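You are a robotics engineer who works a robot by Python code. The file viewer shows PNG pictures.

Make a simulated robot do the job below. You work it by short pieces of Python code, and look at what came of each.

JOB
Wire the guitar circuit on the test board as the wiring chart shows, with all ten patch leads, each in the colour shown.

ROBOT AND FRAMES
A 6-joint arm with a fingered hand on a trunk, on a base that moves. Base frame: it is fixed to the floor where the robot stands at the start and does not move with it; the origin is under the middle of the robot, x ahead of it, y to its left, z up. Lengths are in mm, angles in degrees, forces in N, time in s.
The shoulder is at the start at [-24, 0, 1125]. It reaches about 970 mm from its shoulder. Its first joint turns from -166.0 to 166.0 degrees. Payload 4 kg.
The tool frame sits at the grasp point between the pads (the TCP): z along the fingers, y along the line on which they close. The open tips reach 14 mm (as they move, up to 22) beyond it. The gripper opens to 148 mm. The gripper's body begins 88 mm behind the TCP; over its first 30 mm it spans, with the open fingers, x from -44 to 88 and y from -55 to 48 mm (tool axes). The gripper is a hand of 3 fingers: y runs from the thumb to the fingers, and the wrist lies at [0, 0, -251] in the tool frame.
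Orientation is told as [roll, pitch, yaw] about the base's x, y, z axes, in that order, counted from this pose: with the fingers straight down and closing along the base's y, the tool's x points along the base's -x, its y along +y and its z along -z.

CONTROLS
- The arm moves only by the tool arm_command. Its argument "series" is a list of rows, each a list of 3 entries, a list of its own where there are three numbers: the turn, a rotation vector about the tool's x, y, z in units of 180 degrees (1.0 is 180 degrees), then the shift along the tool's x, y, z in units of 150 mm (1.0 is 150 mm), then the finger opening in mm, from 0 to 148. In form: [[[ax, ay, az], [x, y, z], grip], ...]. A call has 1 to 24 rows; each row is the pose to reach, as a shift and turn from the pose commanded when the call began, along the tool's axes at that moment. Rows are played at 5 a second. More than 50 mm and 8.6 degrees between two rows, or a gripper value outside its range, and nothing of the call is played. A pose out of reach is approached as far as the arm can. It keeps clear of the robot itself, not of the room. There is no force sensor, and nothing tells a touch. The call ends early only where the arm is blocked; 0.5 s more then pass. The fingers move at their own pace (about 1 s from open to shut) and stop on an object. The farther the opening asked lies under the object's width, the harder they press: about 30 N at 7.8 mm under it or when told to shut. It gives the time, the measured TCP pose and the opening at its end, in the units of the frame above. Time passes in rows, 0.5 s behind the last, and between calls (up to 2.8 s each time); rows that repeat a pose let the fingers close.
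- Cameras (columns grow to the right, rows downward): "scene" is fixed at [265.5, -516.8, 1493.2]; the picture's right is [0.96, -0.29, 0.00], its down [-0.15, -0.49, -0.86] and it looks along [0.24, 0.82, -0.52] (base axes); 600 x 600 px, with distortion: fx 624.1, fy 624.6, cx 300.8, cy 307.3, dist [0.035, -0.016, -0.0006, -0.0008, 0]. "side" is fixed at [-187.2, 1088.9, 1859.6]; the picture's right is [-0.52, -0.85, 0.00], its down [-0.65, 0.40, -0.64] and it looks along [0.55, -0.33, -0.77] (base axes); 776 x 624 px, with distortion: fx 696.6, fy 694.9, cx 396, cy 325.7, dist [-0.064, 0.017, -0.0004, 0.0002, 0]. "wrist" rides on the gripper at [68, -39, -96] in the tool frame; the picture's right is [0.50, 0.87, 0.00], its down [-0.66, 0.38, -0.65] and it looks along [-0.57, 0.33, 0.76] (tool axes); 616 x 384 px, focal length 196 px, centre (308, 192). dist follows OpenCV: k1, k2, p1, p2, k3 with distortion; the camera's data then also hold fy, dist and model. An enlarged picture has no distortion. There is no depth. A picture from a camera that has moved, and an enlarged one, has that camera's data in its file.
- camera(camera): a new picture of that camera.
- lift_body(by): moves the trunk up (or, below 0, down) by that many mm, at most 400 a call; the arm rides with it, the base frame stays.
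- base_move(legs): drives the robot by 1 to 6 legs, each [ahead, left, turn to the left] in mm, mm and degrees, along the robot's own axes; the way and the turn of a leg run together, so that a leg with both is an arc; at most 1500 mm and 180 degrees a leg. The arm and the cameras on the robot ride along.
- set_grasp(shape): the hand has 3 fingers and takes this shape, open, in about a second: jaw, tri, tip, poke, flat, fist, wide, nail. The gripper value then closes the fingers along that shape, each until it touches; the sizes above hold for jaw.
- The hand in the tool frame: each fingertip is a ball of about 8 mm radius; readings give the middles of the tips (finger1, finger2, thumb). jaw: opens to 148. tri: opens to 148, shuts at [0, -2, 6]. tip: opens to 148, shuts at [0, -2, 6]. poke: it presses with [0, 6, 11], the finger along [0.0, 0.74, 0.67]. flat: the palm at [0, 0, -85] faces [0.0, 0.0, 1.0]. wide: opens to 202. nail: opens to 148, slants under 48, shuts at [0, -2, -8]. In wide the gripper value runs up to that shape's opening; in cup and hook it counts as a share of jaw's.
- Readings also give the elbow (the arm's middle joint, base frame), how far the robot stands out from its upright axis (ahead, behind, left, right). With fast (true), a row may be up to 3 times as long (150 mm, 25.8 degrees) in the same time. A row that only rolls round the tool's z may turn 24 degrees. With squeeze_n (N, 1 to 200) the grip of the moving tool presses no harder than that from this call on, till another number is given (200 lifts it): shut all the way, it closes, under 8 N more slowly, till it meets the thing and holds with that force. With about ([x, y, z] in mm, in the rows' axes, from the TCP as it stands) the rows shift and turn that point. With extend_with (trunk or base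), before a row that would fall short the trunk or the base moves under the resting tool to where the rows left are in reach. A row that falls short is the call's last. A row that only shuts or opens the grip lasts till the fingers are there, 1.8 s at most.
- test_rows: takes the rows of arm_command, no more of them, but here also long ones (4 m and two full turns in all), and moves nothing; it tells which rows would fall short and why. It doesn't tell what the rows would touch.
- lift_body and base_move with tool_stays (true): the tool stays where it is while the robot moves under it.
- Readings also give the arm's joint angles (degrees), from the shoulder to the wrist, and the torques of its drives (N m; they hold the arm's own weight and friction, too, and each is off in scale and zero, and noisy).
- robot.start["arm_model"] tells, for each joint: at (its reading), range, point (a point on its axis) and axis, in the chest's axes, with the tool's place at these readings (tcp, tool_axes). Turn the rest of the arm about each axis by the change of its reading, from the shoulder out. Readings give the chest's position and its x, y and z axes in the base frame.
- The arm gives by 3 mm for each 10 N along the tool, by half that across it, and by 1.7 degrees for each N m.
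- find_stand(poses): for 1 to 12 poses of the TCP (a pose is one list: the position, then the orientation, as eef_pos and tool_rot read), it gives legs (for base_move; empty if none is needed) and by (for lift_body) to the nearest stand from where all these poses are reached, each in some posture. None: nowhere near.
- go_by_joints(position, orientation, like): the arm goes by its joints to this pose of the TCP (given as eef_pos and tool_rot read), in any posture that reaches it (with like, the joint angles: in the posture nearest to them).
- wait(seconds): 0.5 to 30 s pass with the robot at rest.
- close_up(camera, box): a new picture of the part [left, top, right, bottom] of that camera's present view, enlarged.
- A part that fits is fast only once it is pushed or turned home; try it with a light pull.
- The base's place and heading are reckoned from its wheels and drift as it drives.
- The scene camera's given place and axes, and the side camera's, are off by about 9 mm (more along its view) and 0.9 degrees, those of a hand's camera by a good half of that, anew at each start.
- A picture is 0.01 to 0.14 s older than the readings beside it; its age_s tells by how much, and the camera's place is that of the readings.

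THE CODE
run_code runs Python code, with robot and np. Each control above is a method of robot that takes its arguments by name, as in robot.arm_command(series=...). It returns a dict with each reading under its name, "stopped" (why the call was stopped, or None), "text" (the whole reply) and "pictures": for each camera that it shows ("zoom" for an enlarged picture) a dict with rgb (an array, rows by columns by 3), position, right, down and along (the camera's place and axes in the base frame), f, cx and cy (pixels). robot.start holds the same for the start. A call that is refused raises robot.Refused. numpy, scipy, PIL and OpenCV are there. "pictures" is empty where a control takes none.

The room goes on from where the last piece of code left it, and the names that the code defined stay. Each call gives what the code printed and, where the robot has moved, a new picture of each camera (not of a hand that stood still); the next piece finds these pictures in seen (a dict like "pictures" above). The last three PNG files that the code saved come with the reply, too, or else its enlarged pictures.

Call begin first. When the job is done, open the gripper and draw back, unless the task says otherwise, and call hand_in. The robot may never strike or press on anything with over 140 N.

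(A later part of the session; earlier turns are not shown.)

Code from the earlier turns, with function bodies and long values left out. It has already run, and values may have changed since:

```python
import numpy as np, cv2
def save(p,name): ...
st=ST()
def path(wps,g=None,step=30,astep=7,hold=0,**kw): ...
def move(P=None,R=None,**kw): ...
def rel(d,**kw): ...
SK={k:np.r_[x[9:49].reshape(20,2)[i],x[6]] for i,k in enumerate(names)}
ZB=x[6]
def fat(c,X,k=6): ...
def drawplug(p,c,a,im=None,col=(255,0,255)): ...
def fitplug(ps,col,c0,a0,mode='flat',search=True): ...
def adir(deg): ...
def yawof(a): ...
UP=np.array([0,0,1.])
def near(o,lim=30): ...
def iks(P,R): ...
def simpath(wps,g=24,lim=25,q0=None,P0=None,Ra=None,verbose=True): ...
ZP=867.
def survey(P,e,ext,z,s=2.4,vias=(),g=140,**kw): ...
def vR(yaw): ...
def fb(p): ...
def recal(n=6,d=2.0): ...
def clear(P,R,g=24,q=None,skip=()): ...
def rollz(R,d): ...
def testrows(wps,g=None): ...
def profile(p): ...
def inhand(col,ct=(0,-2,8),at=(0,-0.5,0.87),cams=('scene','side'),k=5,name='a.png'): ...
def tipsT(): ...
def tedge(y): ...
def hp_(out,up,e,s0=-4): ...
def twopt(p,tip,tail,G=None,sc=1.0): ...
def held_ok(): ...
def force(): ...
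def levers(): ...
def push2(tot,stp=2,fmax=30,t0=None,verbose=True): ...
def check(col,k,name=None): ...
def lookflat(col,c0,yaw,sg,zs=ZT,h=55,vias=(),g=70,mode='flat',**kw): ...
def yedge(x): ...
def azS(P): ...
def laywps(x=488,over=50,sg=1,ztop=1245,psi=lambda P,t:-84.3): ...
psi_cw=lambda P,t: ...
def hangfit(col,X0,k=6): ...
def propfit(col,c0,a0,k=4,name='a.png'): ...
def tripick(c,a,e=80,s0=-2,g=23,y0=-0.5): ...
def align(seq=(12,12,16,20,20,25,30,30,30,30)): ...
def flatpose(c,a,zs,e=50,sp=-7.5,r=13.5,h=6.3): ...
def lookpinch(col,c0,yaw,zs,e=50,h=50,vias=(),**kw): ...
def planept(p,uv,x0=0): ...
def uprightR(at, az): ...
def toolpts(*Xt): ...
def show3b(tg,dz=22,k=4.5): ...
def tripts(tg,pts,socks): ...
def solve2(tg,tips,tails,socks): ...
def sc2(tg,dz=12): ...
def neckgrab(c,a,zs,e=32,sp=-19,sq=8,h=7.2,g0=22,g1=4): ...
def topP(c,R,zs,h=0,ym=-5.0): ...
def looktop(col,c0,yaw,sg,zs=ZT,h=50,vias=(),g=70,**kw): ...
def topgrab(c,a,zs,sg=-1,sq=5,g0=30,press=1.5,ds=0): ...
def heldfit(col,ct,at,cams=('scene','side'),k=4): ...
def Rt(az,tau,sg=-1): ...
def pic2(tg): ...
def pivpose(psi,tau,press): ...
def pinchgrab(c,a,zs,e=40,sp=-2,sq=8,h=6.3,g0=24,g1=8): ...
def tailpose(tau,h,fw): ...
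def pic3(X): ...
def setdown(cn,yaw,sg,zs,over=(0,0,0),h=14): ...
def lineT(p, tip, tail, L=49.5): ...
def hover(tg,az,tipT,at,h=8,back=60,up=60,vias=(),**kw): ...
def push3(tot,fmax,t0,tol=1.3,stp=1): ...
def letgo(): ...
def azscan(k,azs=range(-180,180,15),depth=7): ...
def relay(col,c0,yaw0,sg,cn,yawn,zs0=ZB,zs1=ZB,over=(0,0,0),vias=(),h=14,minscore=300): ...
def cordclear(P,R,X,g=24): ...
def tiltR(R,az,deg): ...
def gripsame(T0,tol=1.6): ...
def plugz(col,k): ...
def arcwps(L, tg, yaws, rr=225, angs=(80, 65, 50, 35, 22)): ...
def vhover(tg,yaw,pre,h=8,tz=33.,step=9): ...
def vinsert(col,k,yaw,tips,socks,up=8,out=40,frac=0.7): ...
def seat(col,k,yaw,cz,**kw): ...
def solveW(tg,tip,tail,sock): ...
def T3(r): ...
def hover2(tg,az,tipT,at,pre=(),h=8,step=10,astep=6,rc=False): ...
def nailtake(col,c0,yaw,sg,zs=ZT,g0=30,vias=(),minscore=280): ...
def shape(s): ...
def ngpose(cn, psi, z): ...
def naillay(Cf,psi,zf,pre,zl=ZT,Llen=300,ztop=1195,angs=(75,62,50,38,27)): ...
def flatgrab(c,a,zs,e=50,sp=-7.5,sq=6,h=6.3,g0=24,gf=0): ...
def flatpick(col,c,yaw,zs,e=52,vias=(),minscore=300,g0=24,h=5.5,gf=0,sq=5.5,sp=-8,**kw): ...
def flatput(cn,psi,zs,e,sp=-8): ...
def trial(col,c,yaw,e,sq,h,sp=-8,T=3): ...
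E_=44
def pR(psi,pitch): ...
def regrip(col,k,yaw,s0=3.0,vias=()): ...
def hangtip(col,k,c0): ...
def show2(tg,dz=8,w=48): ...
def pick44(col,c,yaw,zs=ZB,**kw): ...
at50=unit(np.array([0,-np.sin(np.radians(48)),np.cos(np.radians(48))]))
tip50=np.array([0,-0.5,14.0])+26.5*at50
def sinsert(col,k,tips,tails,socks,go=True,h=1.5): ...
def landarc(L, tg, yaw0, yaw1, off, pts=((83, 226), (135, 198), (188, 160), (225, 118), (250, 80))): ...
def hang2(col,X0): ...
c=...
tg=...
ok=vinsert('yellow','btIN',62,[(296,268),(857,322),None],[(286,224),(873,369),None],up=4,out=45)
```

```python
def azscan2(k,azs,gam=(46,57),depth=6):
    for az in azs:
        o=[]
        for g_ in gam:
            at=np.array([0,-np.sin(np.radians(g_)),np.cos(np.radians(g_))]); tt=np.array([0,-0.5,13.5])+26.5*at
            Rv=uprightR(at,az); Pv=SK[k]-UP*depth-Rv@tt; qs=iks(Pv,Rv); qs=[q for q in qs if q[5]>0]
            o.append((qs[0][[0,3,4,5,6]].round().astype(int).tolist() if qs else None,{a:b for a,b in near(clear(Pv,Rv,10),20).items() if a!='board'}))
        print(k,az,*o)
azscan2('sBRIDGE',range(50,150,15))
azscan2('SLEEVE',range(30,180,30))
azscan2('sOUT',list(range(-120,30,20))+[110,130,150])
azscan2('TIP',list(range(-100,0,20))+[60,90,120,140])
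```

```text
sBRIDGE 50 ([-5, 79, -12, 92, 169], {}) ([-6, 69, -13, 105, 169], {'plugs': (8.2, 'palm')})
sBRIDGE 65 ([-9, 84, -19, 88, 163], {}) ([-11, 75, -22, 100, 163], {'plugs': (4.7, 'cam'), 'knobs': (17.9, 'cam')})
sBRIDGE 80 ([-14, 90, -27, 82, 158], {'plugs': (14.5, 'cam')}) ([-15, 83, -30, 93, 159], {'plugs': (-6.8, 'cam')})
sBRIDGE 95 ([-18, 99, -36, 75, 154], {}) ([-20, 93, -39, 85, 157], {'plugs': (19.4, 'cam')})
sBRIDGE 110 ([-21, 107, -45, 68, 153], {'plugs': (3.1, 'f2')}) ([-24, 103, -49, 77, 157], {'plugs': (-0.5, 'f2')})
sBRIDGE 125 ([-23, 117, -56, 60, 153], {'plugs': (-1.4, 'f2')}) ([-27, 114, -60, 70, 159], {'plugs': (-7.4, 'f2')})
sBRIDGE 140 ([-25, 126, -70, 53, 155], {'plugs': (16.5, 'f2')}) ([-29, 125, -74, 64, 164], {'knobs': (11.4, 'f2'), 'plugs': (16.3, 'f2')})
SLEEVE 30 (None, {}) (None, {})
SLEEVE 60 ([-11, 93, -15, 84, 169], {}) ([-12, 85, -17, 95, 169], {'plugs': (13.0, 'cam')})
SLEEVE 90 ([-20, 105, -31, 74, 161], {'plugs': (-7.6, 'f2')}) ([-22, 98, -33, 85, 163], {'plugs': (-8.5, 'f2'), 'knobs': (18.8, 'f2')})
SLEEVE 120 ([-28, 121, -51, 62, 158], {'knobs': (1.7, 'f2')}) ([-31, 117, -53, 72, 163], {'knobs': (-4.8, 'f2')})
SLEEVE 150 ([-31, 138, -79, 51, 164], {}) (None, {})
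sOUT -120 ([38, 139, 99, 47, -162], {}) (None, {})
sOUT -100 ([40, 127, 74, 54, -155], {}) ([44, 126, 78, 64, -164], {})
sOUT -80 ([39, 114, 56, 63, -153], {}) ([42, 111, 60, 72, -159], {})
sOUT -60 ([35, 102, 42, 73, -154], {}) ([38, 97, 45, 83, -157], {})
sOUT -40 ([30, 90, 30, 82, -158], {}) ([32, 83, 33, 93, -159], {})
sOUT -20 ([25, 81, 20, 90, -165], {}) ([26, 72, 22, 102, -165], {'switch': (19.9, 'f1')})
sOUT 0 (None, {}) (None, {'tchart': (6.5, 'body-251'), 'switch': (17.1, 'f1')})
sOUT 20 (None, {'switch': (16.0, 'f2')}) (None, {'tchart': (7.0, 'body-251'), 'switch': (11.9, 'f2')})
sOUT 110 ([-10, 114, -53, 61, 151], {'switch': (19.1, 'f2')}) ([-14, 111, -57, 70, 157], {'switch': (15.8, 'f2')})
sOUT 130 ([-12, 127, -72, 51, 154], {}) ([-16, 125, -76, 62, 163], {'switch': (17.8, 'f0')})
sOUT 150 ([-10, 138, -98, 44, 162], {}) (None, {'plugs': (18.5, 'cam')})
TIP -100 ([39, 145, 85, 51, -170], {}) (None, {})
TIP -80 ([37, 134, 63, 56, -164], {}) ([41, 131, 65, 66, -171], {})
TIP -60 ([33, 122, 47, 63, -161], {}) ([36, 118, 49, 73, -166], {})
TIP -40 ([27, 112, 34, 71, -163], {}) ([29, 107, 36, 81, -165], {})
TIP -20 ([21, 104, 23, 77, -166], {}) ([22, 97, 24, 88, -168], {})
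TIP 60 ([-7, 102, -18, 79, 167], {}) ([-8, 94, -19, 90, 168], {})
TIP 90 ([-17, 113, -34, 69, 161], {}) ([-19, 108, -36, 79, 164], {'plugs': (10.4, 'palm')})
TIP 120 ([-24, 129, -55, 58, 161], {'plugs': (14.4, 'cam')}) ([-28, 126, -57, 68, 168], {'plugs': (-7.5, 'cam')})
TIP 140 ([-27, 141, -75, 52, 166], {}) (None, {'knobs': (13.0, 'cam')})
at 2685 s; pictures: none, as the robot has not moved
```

```python
import inspect
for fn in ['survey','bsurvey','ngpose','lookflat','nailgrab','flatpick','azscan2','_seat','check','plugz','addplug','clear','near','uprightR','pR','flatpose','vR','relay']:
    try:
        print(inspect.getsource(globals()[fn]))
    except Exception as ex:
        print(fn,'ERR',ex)
T=survey([425,430,1060],[0,15,-30],(270,680,200,660),ZP,s=1.8)
```

```text
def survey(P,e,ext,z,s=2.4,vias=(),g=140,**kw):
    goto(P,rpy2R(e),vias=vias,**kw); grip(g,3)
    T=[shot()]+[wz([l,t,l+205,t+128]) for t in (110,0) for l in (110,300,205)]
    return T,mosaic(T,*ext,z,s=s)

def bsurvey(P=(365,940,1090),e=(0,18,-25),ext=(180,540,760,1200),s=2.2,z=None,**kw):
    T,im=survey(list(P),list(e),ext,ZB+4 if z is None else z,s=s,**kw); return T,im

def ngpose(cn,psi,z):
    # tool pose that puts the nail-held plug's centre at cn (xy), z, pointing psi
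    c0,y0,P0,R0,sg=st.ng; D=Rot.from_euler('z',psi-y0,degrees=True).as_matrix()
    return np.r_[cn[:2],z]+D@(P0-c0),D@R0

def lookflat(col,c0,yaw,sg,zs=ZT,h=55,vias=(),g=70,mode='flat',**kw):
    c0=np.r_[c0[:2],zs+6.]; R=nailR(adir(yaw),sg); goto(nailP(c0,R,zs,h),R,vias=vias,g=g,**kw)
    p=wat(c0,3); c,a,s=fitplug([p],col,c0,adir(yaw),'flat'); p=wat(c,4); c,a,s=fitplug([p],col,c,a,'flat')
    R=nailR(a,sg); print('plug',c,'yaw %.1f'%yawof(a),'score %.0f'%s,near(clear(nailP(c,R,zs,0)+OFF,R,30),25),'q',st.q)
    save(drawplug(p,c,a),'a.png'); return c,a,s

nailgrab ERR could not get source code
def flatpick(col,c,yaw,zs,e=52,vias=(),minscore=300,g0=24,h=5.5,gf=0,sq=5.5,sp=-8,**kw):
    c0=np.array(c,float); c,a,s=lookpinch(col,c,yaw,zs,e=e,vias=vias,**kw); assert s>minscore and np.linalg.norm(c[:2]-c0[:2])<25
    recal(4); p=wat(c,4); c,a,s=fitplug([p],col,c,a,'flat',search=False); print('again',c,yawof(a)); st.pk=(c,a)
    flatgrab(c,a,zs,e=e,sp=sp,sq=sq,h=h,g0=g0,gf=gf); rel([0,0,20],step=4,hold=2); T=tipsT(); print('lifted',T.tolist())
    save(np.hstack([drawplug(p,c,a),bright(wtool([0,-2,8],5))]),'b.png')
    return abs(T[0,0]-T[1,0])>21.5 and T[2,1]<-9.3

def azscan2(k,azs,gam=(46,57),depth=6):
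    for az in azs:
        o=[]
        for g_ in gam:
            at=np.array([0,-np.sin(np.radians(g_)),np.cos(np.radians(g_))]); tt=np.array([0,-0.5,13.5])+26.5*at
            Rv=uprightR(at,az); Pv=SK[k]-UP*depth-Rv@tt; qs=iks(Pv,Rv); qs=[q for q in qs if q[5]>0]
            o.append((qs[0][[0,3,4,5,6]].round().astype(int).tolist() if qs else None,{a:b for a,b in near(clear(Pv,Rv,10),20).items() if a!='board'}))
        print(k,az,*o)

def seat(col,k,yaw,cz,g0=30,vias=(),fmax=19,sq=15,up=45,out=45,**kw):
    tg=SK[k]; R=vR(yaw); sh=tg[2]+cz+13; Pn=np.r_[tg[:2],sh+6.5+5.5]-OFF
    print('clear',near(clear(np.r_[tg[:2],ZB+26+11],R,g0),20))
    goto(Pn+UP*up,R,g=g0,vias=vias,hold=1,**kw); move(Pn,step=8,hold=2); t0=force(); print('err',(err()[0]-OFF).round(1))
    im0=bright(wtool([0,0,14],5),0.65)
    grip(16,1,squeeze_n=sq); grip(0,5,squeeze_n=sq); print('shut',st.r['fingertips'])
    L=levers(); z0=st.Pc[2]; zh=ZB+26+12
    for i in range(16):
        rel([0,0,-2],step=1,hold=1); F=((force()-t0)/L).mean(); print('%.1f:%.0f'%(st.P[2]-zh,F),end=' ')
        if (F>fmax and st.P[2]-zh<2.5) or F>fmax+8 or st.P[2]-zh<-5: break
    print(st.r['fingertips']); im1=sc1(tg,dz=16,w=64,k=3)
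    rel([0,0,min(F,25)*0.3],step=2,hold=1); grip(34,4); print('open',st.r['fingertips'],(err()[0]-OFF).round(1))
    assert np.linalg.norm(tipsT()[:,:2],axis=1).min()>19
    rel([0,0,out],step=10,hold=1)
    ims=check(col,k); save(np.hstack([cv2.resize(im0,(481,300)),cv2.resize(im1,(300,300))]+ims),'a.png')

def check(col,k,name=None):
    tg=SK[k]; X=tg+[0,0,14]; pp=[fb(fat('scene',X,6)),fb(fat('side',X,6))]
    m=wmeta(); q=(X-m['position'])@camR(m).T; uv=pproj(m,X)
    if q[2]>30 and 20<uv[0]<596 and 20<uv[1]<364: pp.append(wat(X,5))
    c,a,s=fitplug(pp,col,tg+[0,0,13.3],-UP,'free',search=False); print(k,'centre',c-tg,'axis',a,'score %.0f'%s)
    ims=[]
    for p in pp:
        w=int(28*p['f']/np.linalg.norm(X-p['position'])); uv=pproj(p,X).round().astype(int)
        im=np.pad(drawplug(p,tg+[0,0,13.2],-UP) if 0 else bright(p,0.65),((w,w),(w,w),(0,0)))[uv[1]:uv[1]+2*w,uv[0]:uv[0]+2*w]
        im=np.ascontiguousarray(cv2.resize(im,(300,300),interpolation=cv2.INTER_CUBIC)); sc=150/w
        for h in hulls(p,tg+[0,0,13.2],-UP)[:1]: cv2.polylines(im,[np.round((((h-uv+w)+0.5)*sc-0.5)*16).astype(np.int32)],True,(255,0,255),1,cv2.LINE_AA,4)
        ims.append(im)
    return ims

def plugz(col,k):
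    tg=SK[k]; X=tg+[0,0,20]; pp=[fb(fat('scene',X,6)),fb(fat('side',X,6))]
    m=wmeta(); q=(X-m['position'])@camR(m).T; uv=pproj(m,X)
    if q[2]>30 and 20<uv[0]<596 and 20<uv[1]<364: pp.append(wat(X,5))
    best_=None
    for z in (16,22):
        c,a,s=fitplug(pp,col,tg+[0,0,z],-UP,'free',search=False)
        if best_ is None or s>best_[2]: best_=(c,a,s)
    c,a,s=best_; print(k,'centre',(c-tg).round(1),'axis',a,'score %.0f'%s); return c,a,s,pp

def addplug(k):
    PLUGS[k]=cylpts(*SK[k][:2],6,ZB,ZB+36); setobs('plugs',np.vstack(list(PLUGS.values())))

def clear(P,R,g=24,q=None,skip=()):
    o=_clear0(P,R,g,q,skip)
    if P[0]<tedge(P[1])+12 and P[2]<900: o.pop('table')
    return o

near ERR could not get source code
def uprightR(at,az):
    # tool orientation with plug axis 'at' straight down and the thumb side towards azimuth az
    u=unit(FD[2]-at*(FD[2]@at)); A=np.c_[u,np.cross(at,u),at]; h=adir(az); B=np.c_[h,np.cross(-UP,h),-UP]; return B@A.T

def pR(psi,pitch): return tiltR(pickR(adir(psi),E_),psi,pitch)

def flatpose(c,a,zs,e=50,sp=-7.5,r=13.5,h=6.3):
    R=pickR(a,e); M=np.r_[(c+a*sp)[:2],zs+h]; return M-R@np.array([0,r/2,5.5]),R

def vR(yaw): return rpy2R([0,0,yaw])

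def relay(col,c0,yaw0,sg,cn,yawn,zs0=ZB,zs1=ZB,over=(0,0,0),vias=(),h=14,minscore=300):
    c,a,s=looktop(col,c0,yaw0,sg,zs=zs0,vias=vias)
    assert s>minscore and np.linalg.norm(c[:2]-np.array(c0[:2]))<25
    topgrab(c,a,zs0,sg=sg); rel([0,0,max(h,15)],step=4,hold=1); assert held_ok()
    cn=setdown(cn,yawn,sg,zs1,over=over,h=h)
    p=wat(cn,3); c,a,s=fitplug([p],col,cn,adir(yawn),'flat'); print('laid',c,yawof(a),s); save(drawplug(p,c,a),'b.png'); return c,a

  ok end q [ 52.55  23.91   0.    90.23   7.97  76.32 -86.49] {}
at 2687 s; pictures: scene, wrist, side, 3087_zoom.png, 3088_zoom.png, 3089_zoom.png
```

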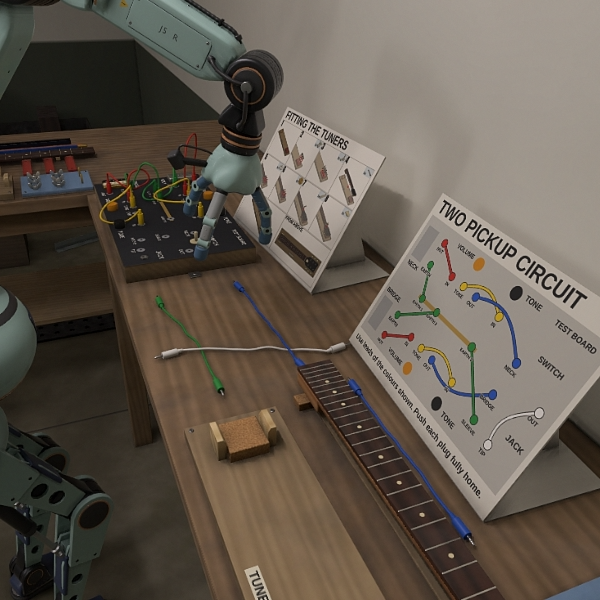

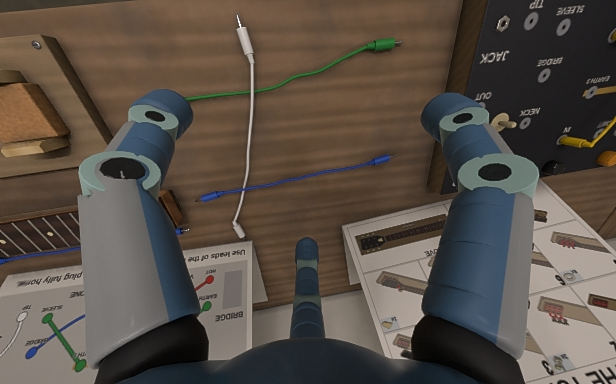

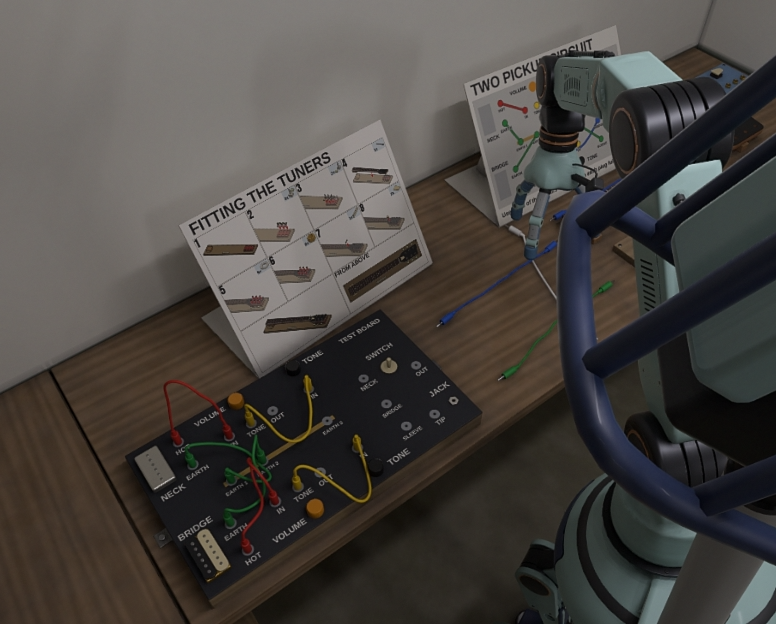

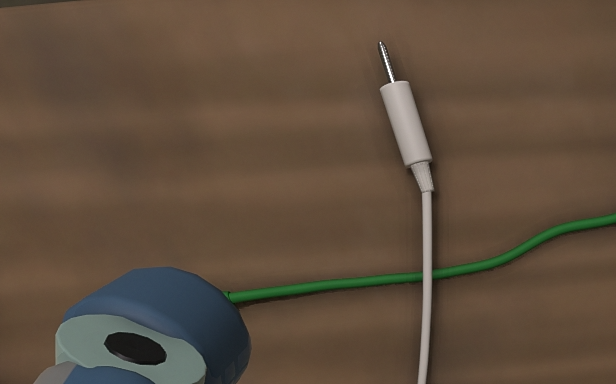

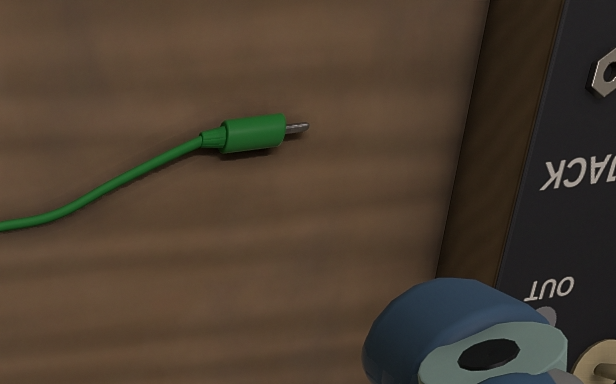

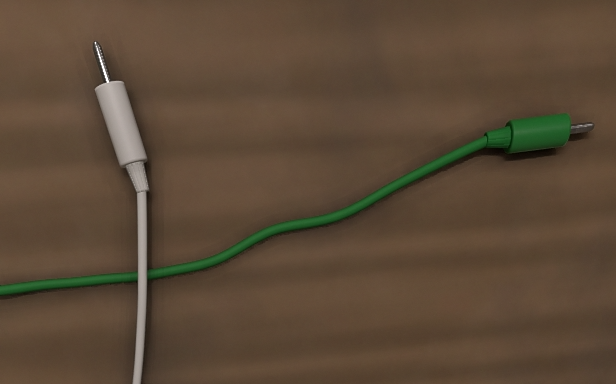

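```python
c,a=nailtake('blue',(481,582),104,1)
print(st.r['finger_gap'])
```

```text
ok end q [ 30.35  29.55   0.   103.45   5.95  40.53 -19.14] {}
plug [480.8  580.36 867.  ] yaw 103.7 score 348 {'table': (3.2, 'f0')} q [ 30.7  29.2   0.  103.9   6.3  40.4 -19.4]
recal [-1.44 -0.61  0.25] [0.74 0.81 0.75] [ 0.14 -0.17 -0.3 ] [0. 0. 0.]
down [-1.53 -1.46 -0.55] [6.97 7.41 7.32]
shut 13.5 [[8.5, 6.6, -9.3], [-11.6, 8.0, -8.2], [0.3, -16.5, -7.5]] [-1.63 -1.46 -0.45]
lifted [[9.7, 5.9, -8.8], [-11.6, 6.2, -8.1], [0.4, -16.5, -8.1]] 13.1
13.1
at 2699 s; pictures: scene, wrist, side, a.png, b.png
```

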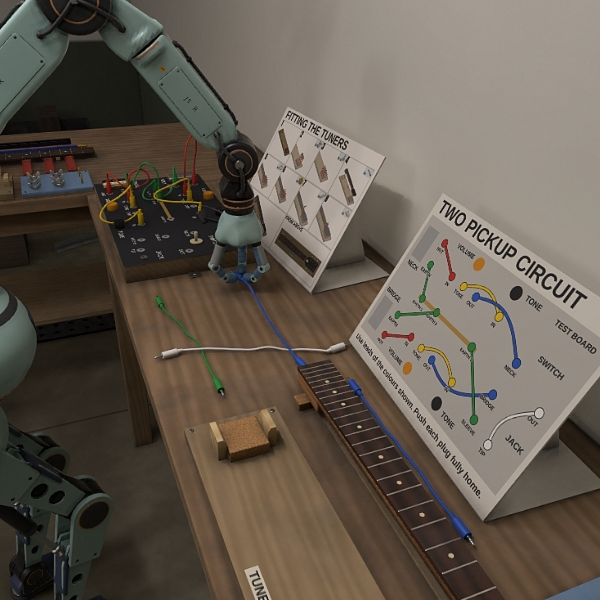

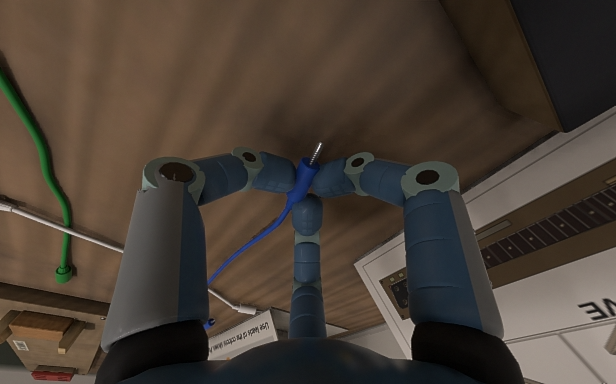

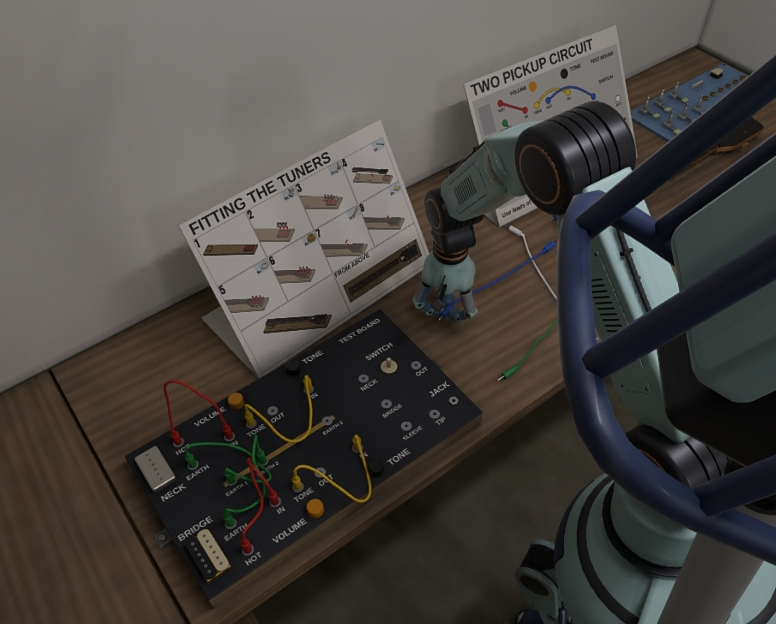

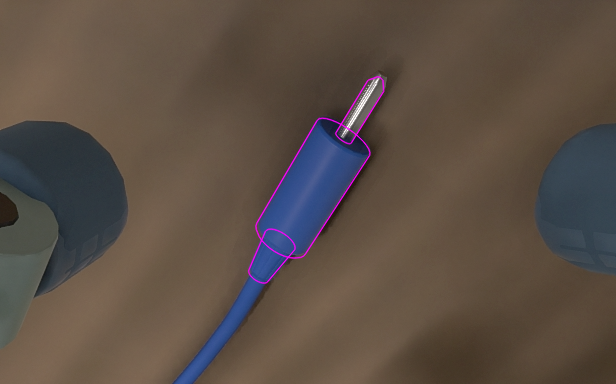

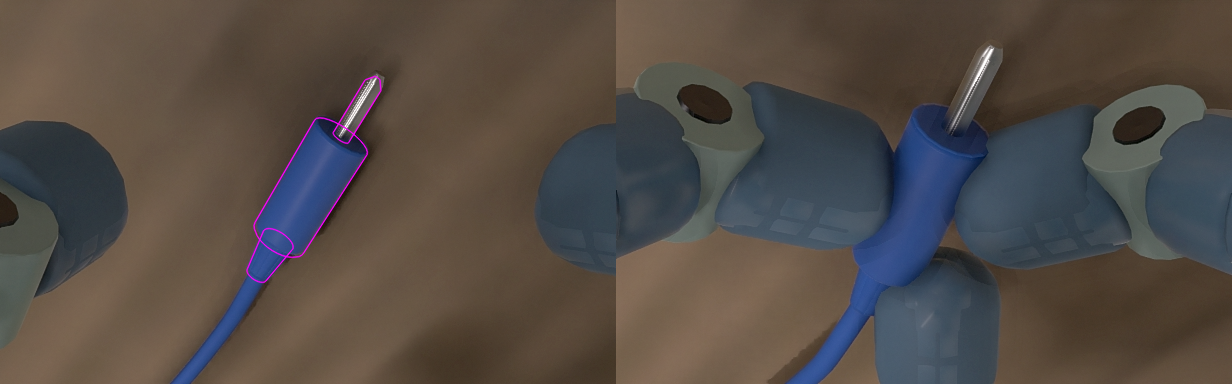

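```python
pre=[(490,545,960,104),(502,470,1060,102),(515,390,1130,100),(520,330,1175,98),(515,330,1200,96),(450,440,1200,95)]
p,cn=naillay((355,815),95,ZB,pre,ztop=1200)
c,a,s=fitplug([p],'blue',cn,adir(95),'flat'); print(c,yawof(a),s); save(drawplug(p,c,a),'a.png')
```

```text
ok end q [ -1.75  20.79   0.   116.18  -0.4   35.36  26.58] {}
[[9.7, 5.9, -8.8], [-12.0, 6.0, -8.2], [0.0, -15.8, -8.2]]
[[9.7, 5.9, -8.8], [-11.9, 6.4, -9.4], [0.0, -15.8, -8.2]]
[354.97 817.8  907.11] 102.36429994017247 358.85679052619116
at 2729 s; pictures: scene, wrist, side, a.png
```

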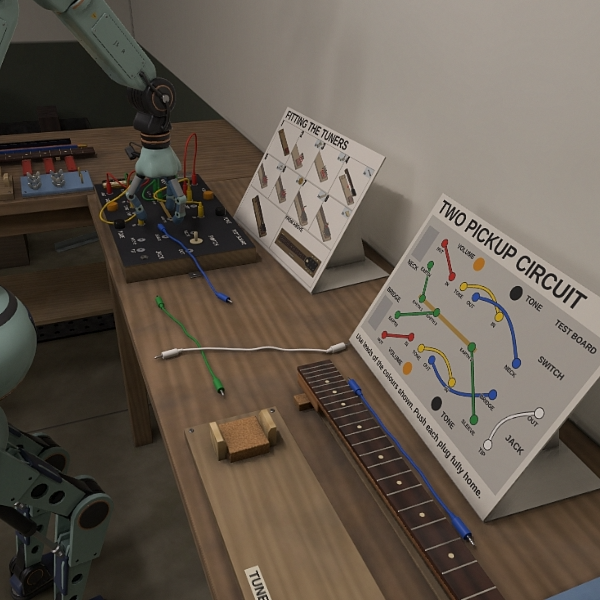

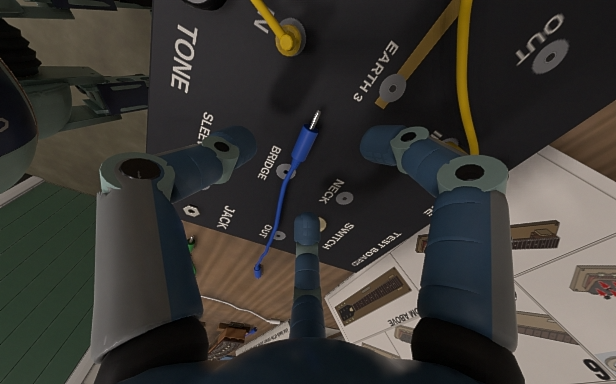

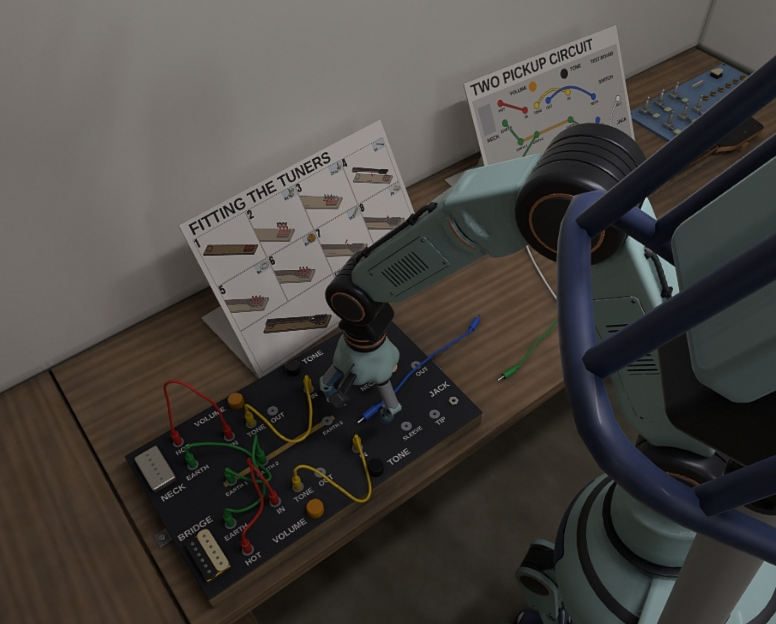

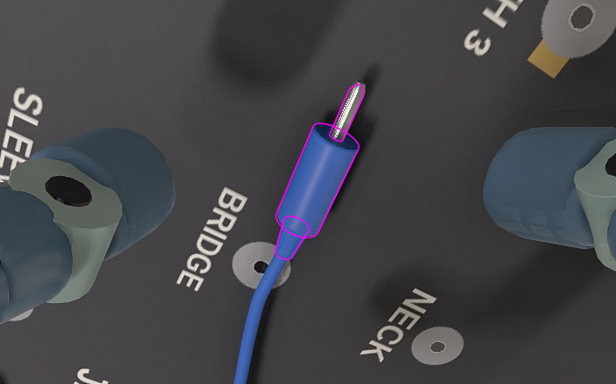

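```python
rel([0,0,45],step=12,hold=1); shape('tri')
ok=pick44('blue',c[:2],yawof(a),zs=ZB,minscore=250); print(ok, st.P, st.q)
print(E_, tip50, at50)
```

```text
pre {'board': (-0.1, 'f0'), 'switch': (13.7, 'f0')} [array([  23.,   30.,    0.,  122., -112.,  -54., -154.]), array([ 23.,  30.,   0., 122.,  68.,  54.,  26.])]
  ok end q [ 25.99  23.71   0.   121.35  61.84  58.36  32.47] {}
plug [354.56 816.28 907.11] yaw 102.3 score 414 {'board': (-0.0, 'f1'), 'switch': (12.6, 'f0')} q [ 26.2  23.7   0.  121.1  61.2  58.7  32.9]
recal [-0.05 -0.5   0.57] [0.76 0.56 0.34] [-0.24  0.15  0.24] [0. 0. 0.]
again [354.81 816.11 907.11] 102.55487360327757
bias [-0.2 -0.1 -0.6] tips z [ 6.   6.6 26.4]
shut [[12.4, 4.7, 3.0], [-12.3, 5.3, 3.9], [-0.3, -12.9, 3.2]] tips z [ 9.4  8.4 22. ]
lifted [[12.4, 4.7, 3.0], [-12.3, 5.3, 3.9], [-0.3, -12.9, 3.2]]
True [356.49 808.99 934.7 ] [ 23.3  27.7   0.  121.7  66.3  55.5  28.3]
44 [  0.   -20.19  31.73] [ 0.   -0.74  0.67]
at 2756 s; pictures: scene, wrist, side, a.png, b.png
```

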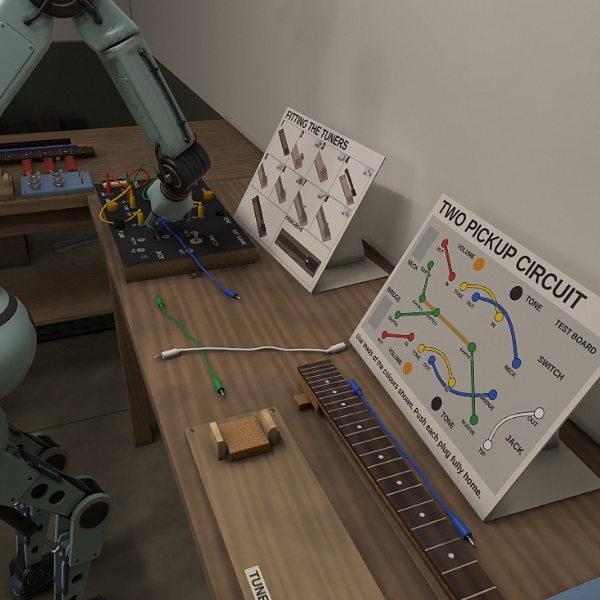

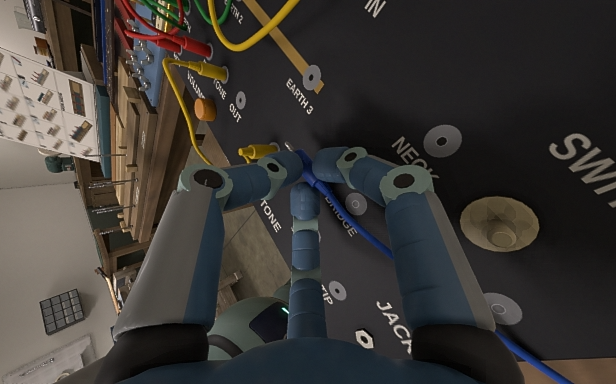

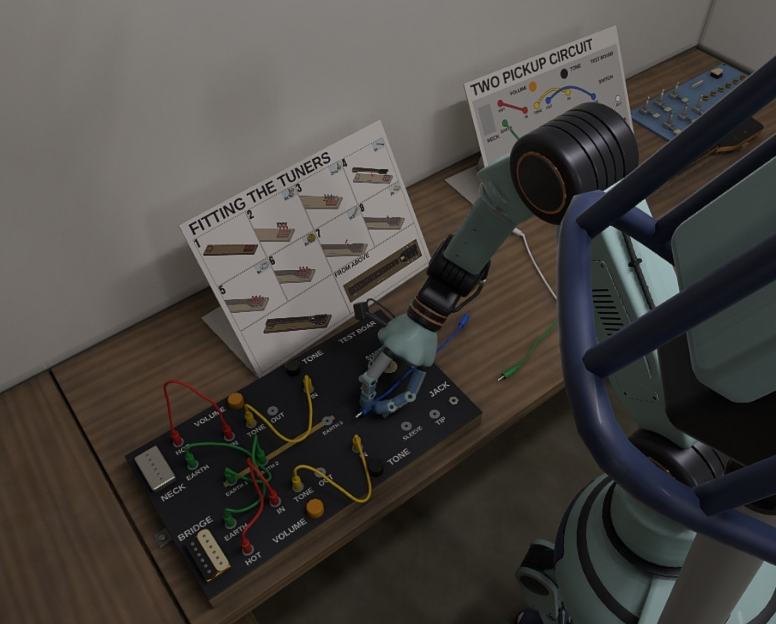

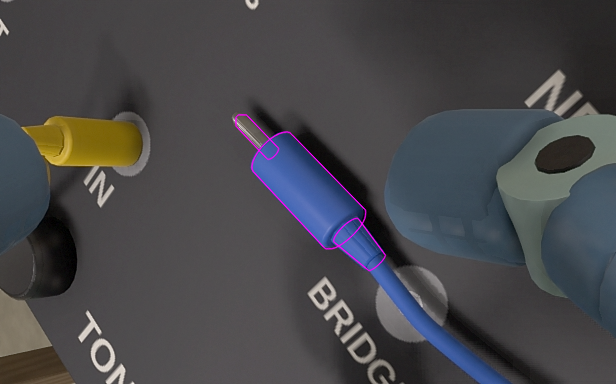

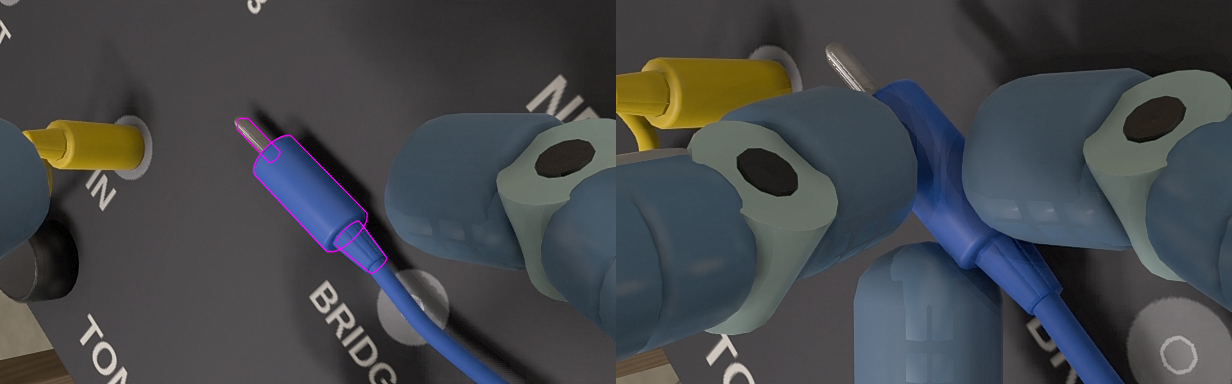

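```python
tg=SK['sBRIDGE']
pre=[(np.array([357,806,953.]),pR(100,0)),(np.array([358,800,958.]),pR(96,30)),(np.array([358,792,962.]),pR(95,60))]
hover2(tg,95,tip50,at50,pre,h=9)
```

```text
ok end q [-18.17  37.63   0.    97.25 -35.94  78.34 153.98] {'plugs': (24.6, 'f2')}
[[11.7, 4.9, 4.0], [-12.3, 5.3, 3.9], [0.2, -11.6, 4.0]] [ 0.2 -0.5  0. ] [-18.   37.4   0.   97.4 -35.9  78.4 153.8]
at 2763 s; pictures: scene, wrist, side, a.png
```

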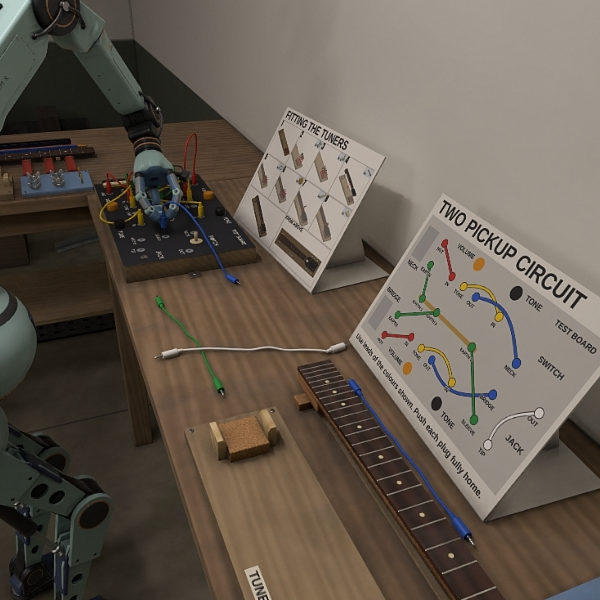

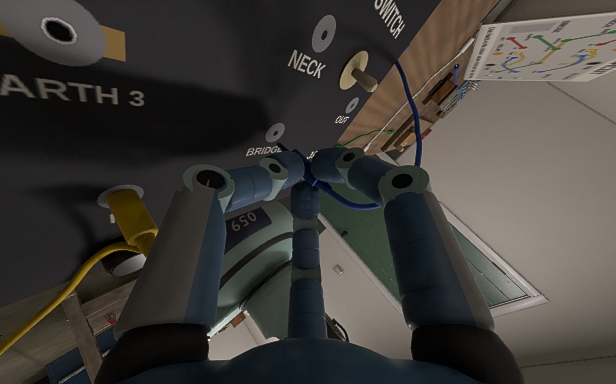

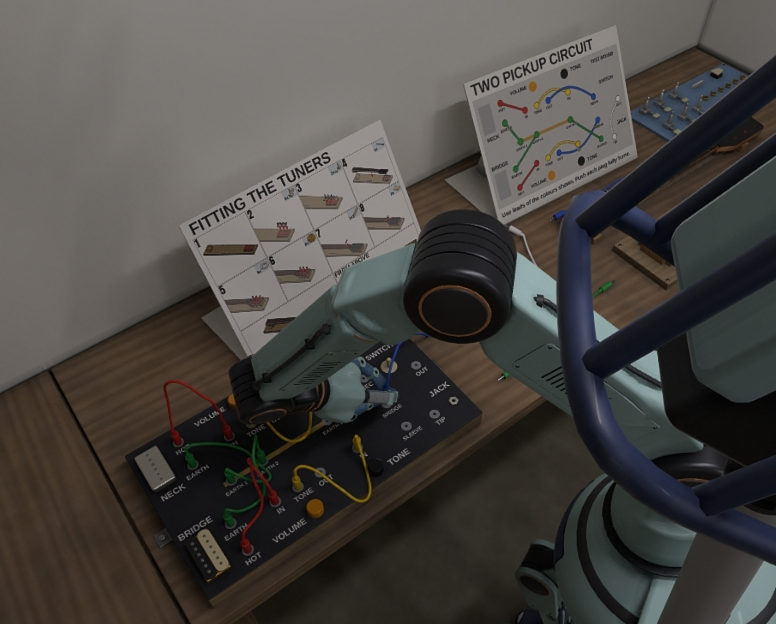

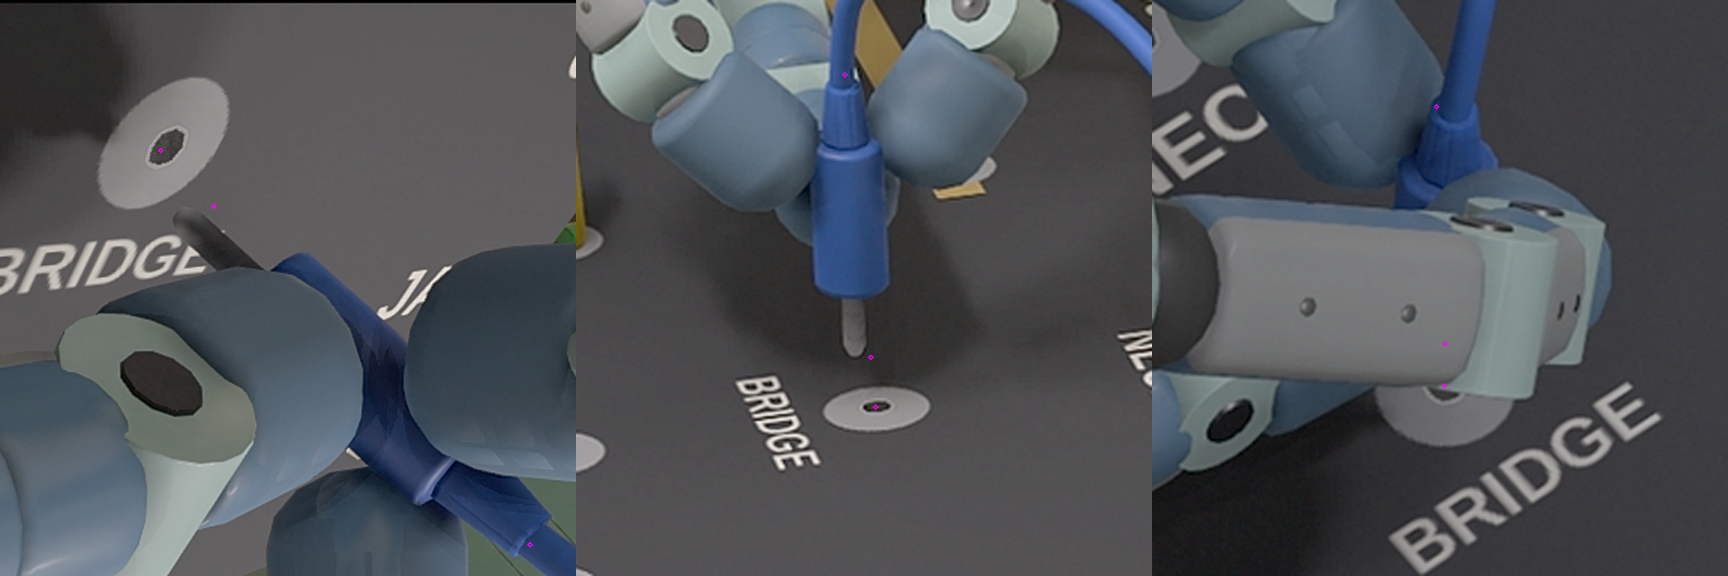

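```python
c=sinsert('blue','sBRIDGE',[(178,212),(854,355),None],[(534,535),(844,85),(1457,119)],[(167,148),(876,407),(1444,389)]); print(c)
```

```text
tip-tg [-2.37  3.75  7.88] [0.11 0.11] tail-tg [-0.71 -2.24 57.33] [0.26 0.45 0.67] len 49.8 axis [-0.03  0.12 -0.99] tool [ -1.99 -23.87  29.36] [-0.02 -0.82  0.57]
-1 z 937.5 F -2.7 dtips 0.0 | -2 z 936.8 F -1.3 dtips 0.0 | -3 z 935.9 F -1.7 dtips 0.0 | -4 z 934.2 F -1.6 dtips 0.0 | 
-1 z 934.4 F -0.6 dtips 0.8 | -2 z 932.9 F -0.1 dtips 0.8 | -3 z 932.7 F 1.3 dtips 1.0 | -4 z 932.0 F 2.1 dtips 1.0 | -5 z 931.5 F 1.4 dtips 1.0 | -6 z 929.4 F 1.0 dtips 1.9 | 
depth 10.0 [[10.0, 5.1, 3.6], [-10.4, 5.2, 4.3], [-0.5, -10.8, 3.7]]
open [[19.6, 10.8, 5.7], [-19.9, 12.0, 6.7], [0.1, -22.7, 6.3]] [-0.12 -0.44  0.19]
sBRIDGE centre [ 1.2 -2.7 23.1] axis [-0.05  0.11 -0.99] score 380
[359.23 781.09 924.17]
at 2774 s; pictures: scene, wrist, side, b.png, a.png
```

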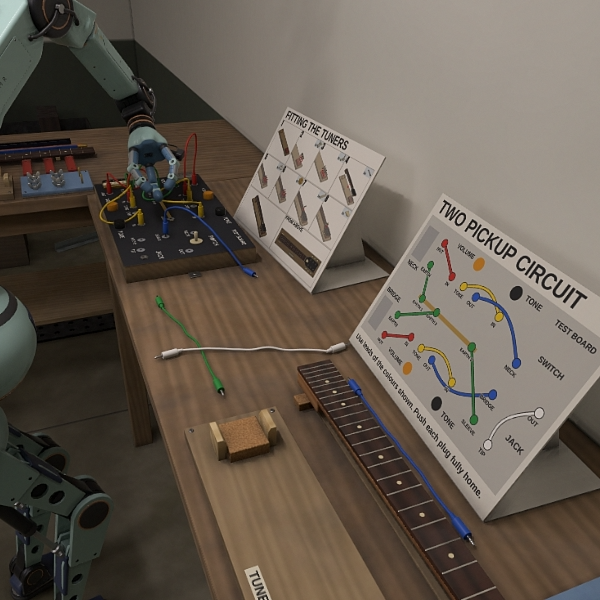

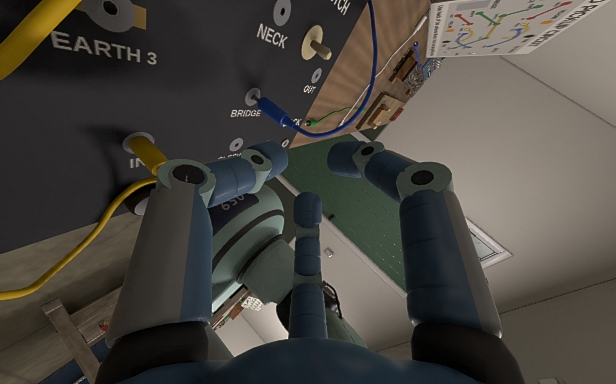

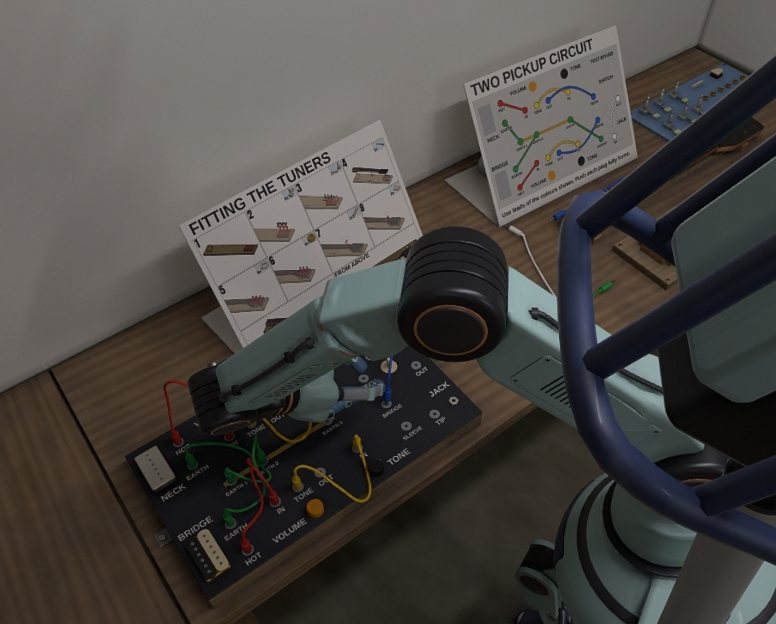

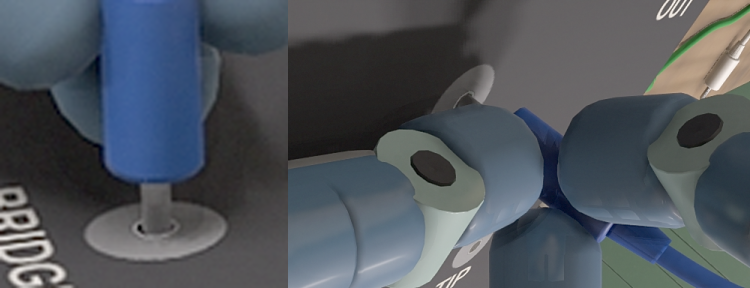

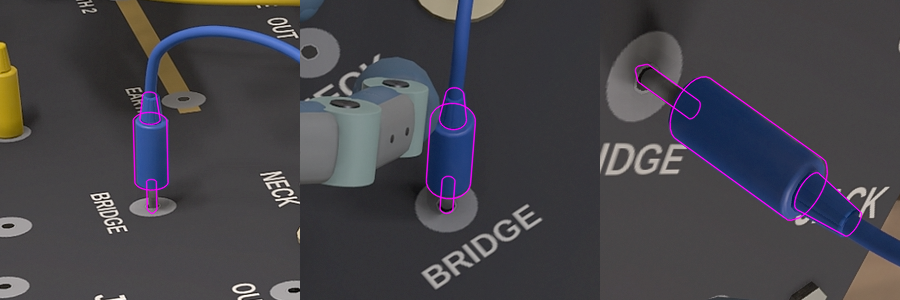

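```python
regrip('blue','sBRIDGE',-125,vias=[st.Pc+[0,10,50]])
W=[(np.array([385,750,1030.]),vR(-125)),(np.array([415,690,1120.]),vR(-128)),(np.array([425,670,1190.]),vR(-135)),(np.array([400,720,1190.]),vR(-170)),(np.array([385,745,1190.]),vR(-198))]
ok,q,w,qs=simpath(W,10); assert ok
path(W,step=10,astep=4,hold=8); print(st.r['fingertips'],st.q)
X0=st.P+adir(-108)*53+[0,0,-234+26]
c,a,s=hang2('blue',X0); print(c+a*26.5-st.P)
pp=[fb(fat('side',X0,4)),fb(fat('scene',X0,4))]; save(np.hstack([cv2.resize(drawplug(p,c,a),(500,450)) for p in pp]),'a.png')
```

```text
sBRIDGE centre [ 1.2 -2.7 23.1] axis [-0.06  0.11 -0.99] score 380
  ok end q [  2.32  11.47   0.   117.02   0.45  43.85  61.9 ] {}
recal [-0.19 -0.5  -0.35] [0.39 0.77 0.54] [ 0.19 -0.07  0.  ] [0.03 0.04 0.  ]
again [ 1.8 -7.7 20.8] [-0.05  0.67 -0.74] 211
shut [[9.6, 6.5, 6.3], [-9.5, 5.8, 5.5], [0.2, -11.5, 6.4]]
out [[9.6, 6.5, 6.3], [-9.5, 5.8, 5.5], [0.2, -11.5, 6.4]]
aligned [[10.3, 5.2, 5.7], [-8.9, 5.8, 5.3], [-0.5, -10.0, 5.4]] 7.8
  ok end q [  9.04   0.33   0.    96.76   1.25  75.33 128.25] {}
[[10.3, 5.2, 5.7], [-8.9, 5.8, 5.3], [-0.5, -10.0, 5.4]] [  9.1   0.3   0.   96.6   1.1  75.6 128.2]
hang [365.32 701.33 981.83] [-0.01  0.02 -1.  ] 319
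[ -20.18  -42.14 -235.36]
at 2811 s; pictures: scene, wrist, side, a.png
```

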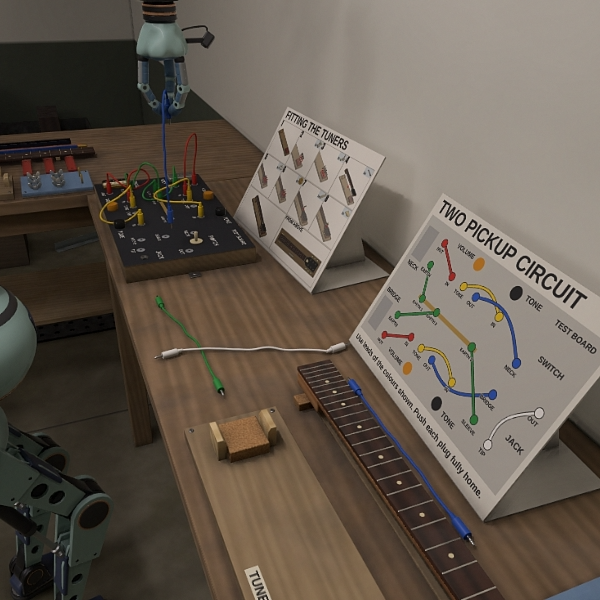

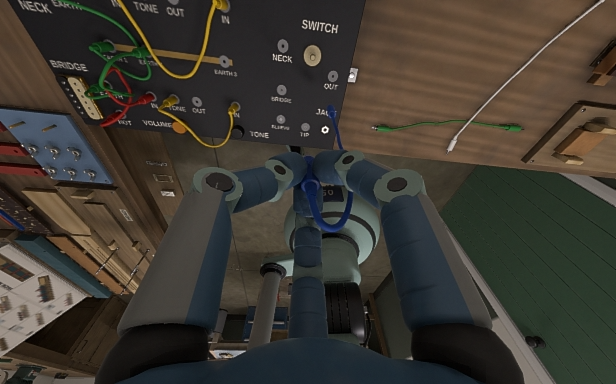

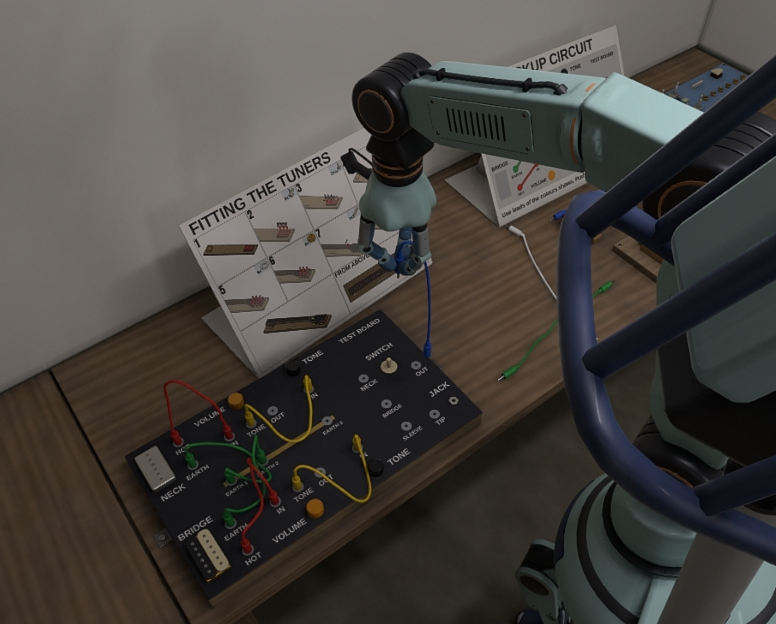

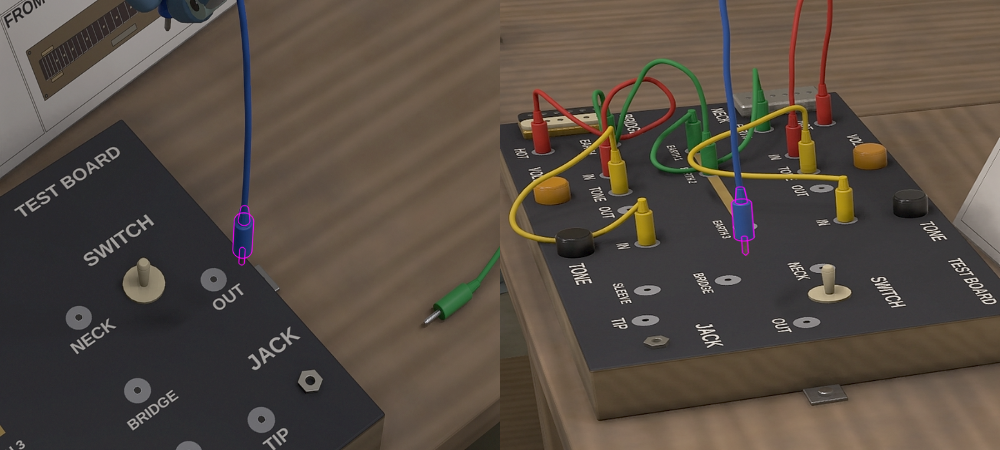

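```python
tg=SK['nOUT']; off=np.array([-20.2,-42.1,-235.4]); L=np.array([362,698.])
pre=landarc(L,tg,-198,-214,off)
print(near(clear(tg+[0,0,20],vR(-214),10),25))
vhover(tg,-214,pre,tz=35.)
```

```text
{'plugs': (10.5, 'f2'), 'board': (15.8, 'f0'), 'knobs': (23.0, 'f2')}
  ok end q [ -8.74  35.32   0.    82.08  -1.41  55.02 163.  ] {'plugs': (19.7, 'tip2')}
[[10.0, 6.5, 5.4], [-8.9, 5.8, 5.3], [-0.5, -10.0, 5.4]]
recal [ 0.99 -0.76 -0.16] [0.71 0.59 0.77] [-0.09  0.31 -0.2 ] [0.04 0.03 0.  ]
at 2826 s; pictures: scene, wrist, side, a.png
```

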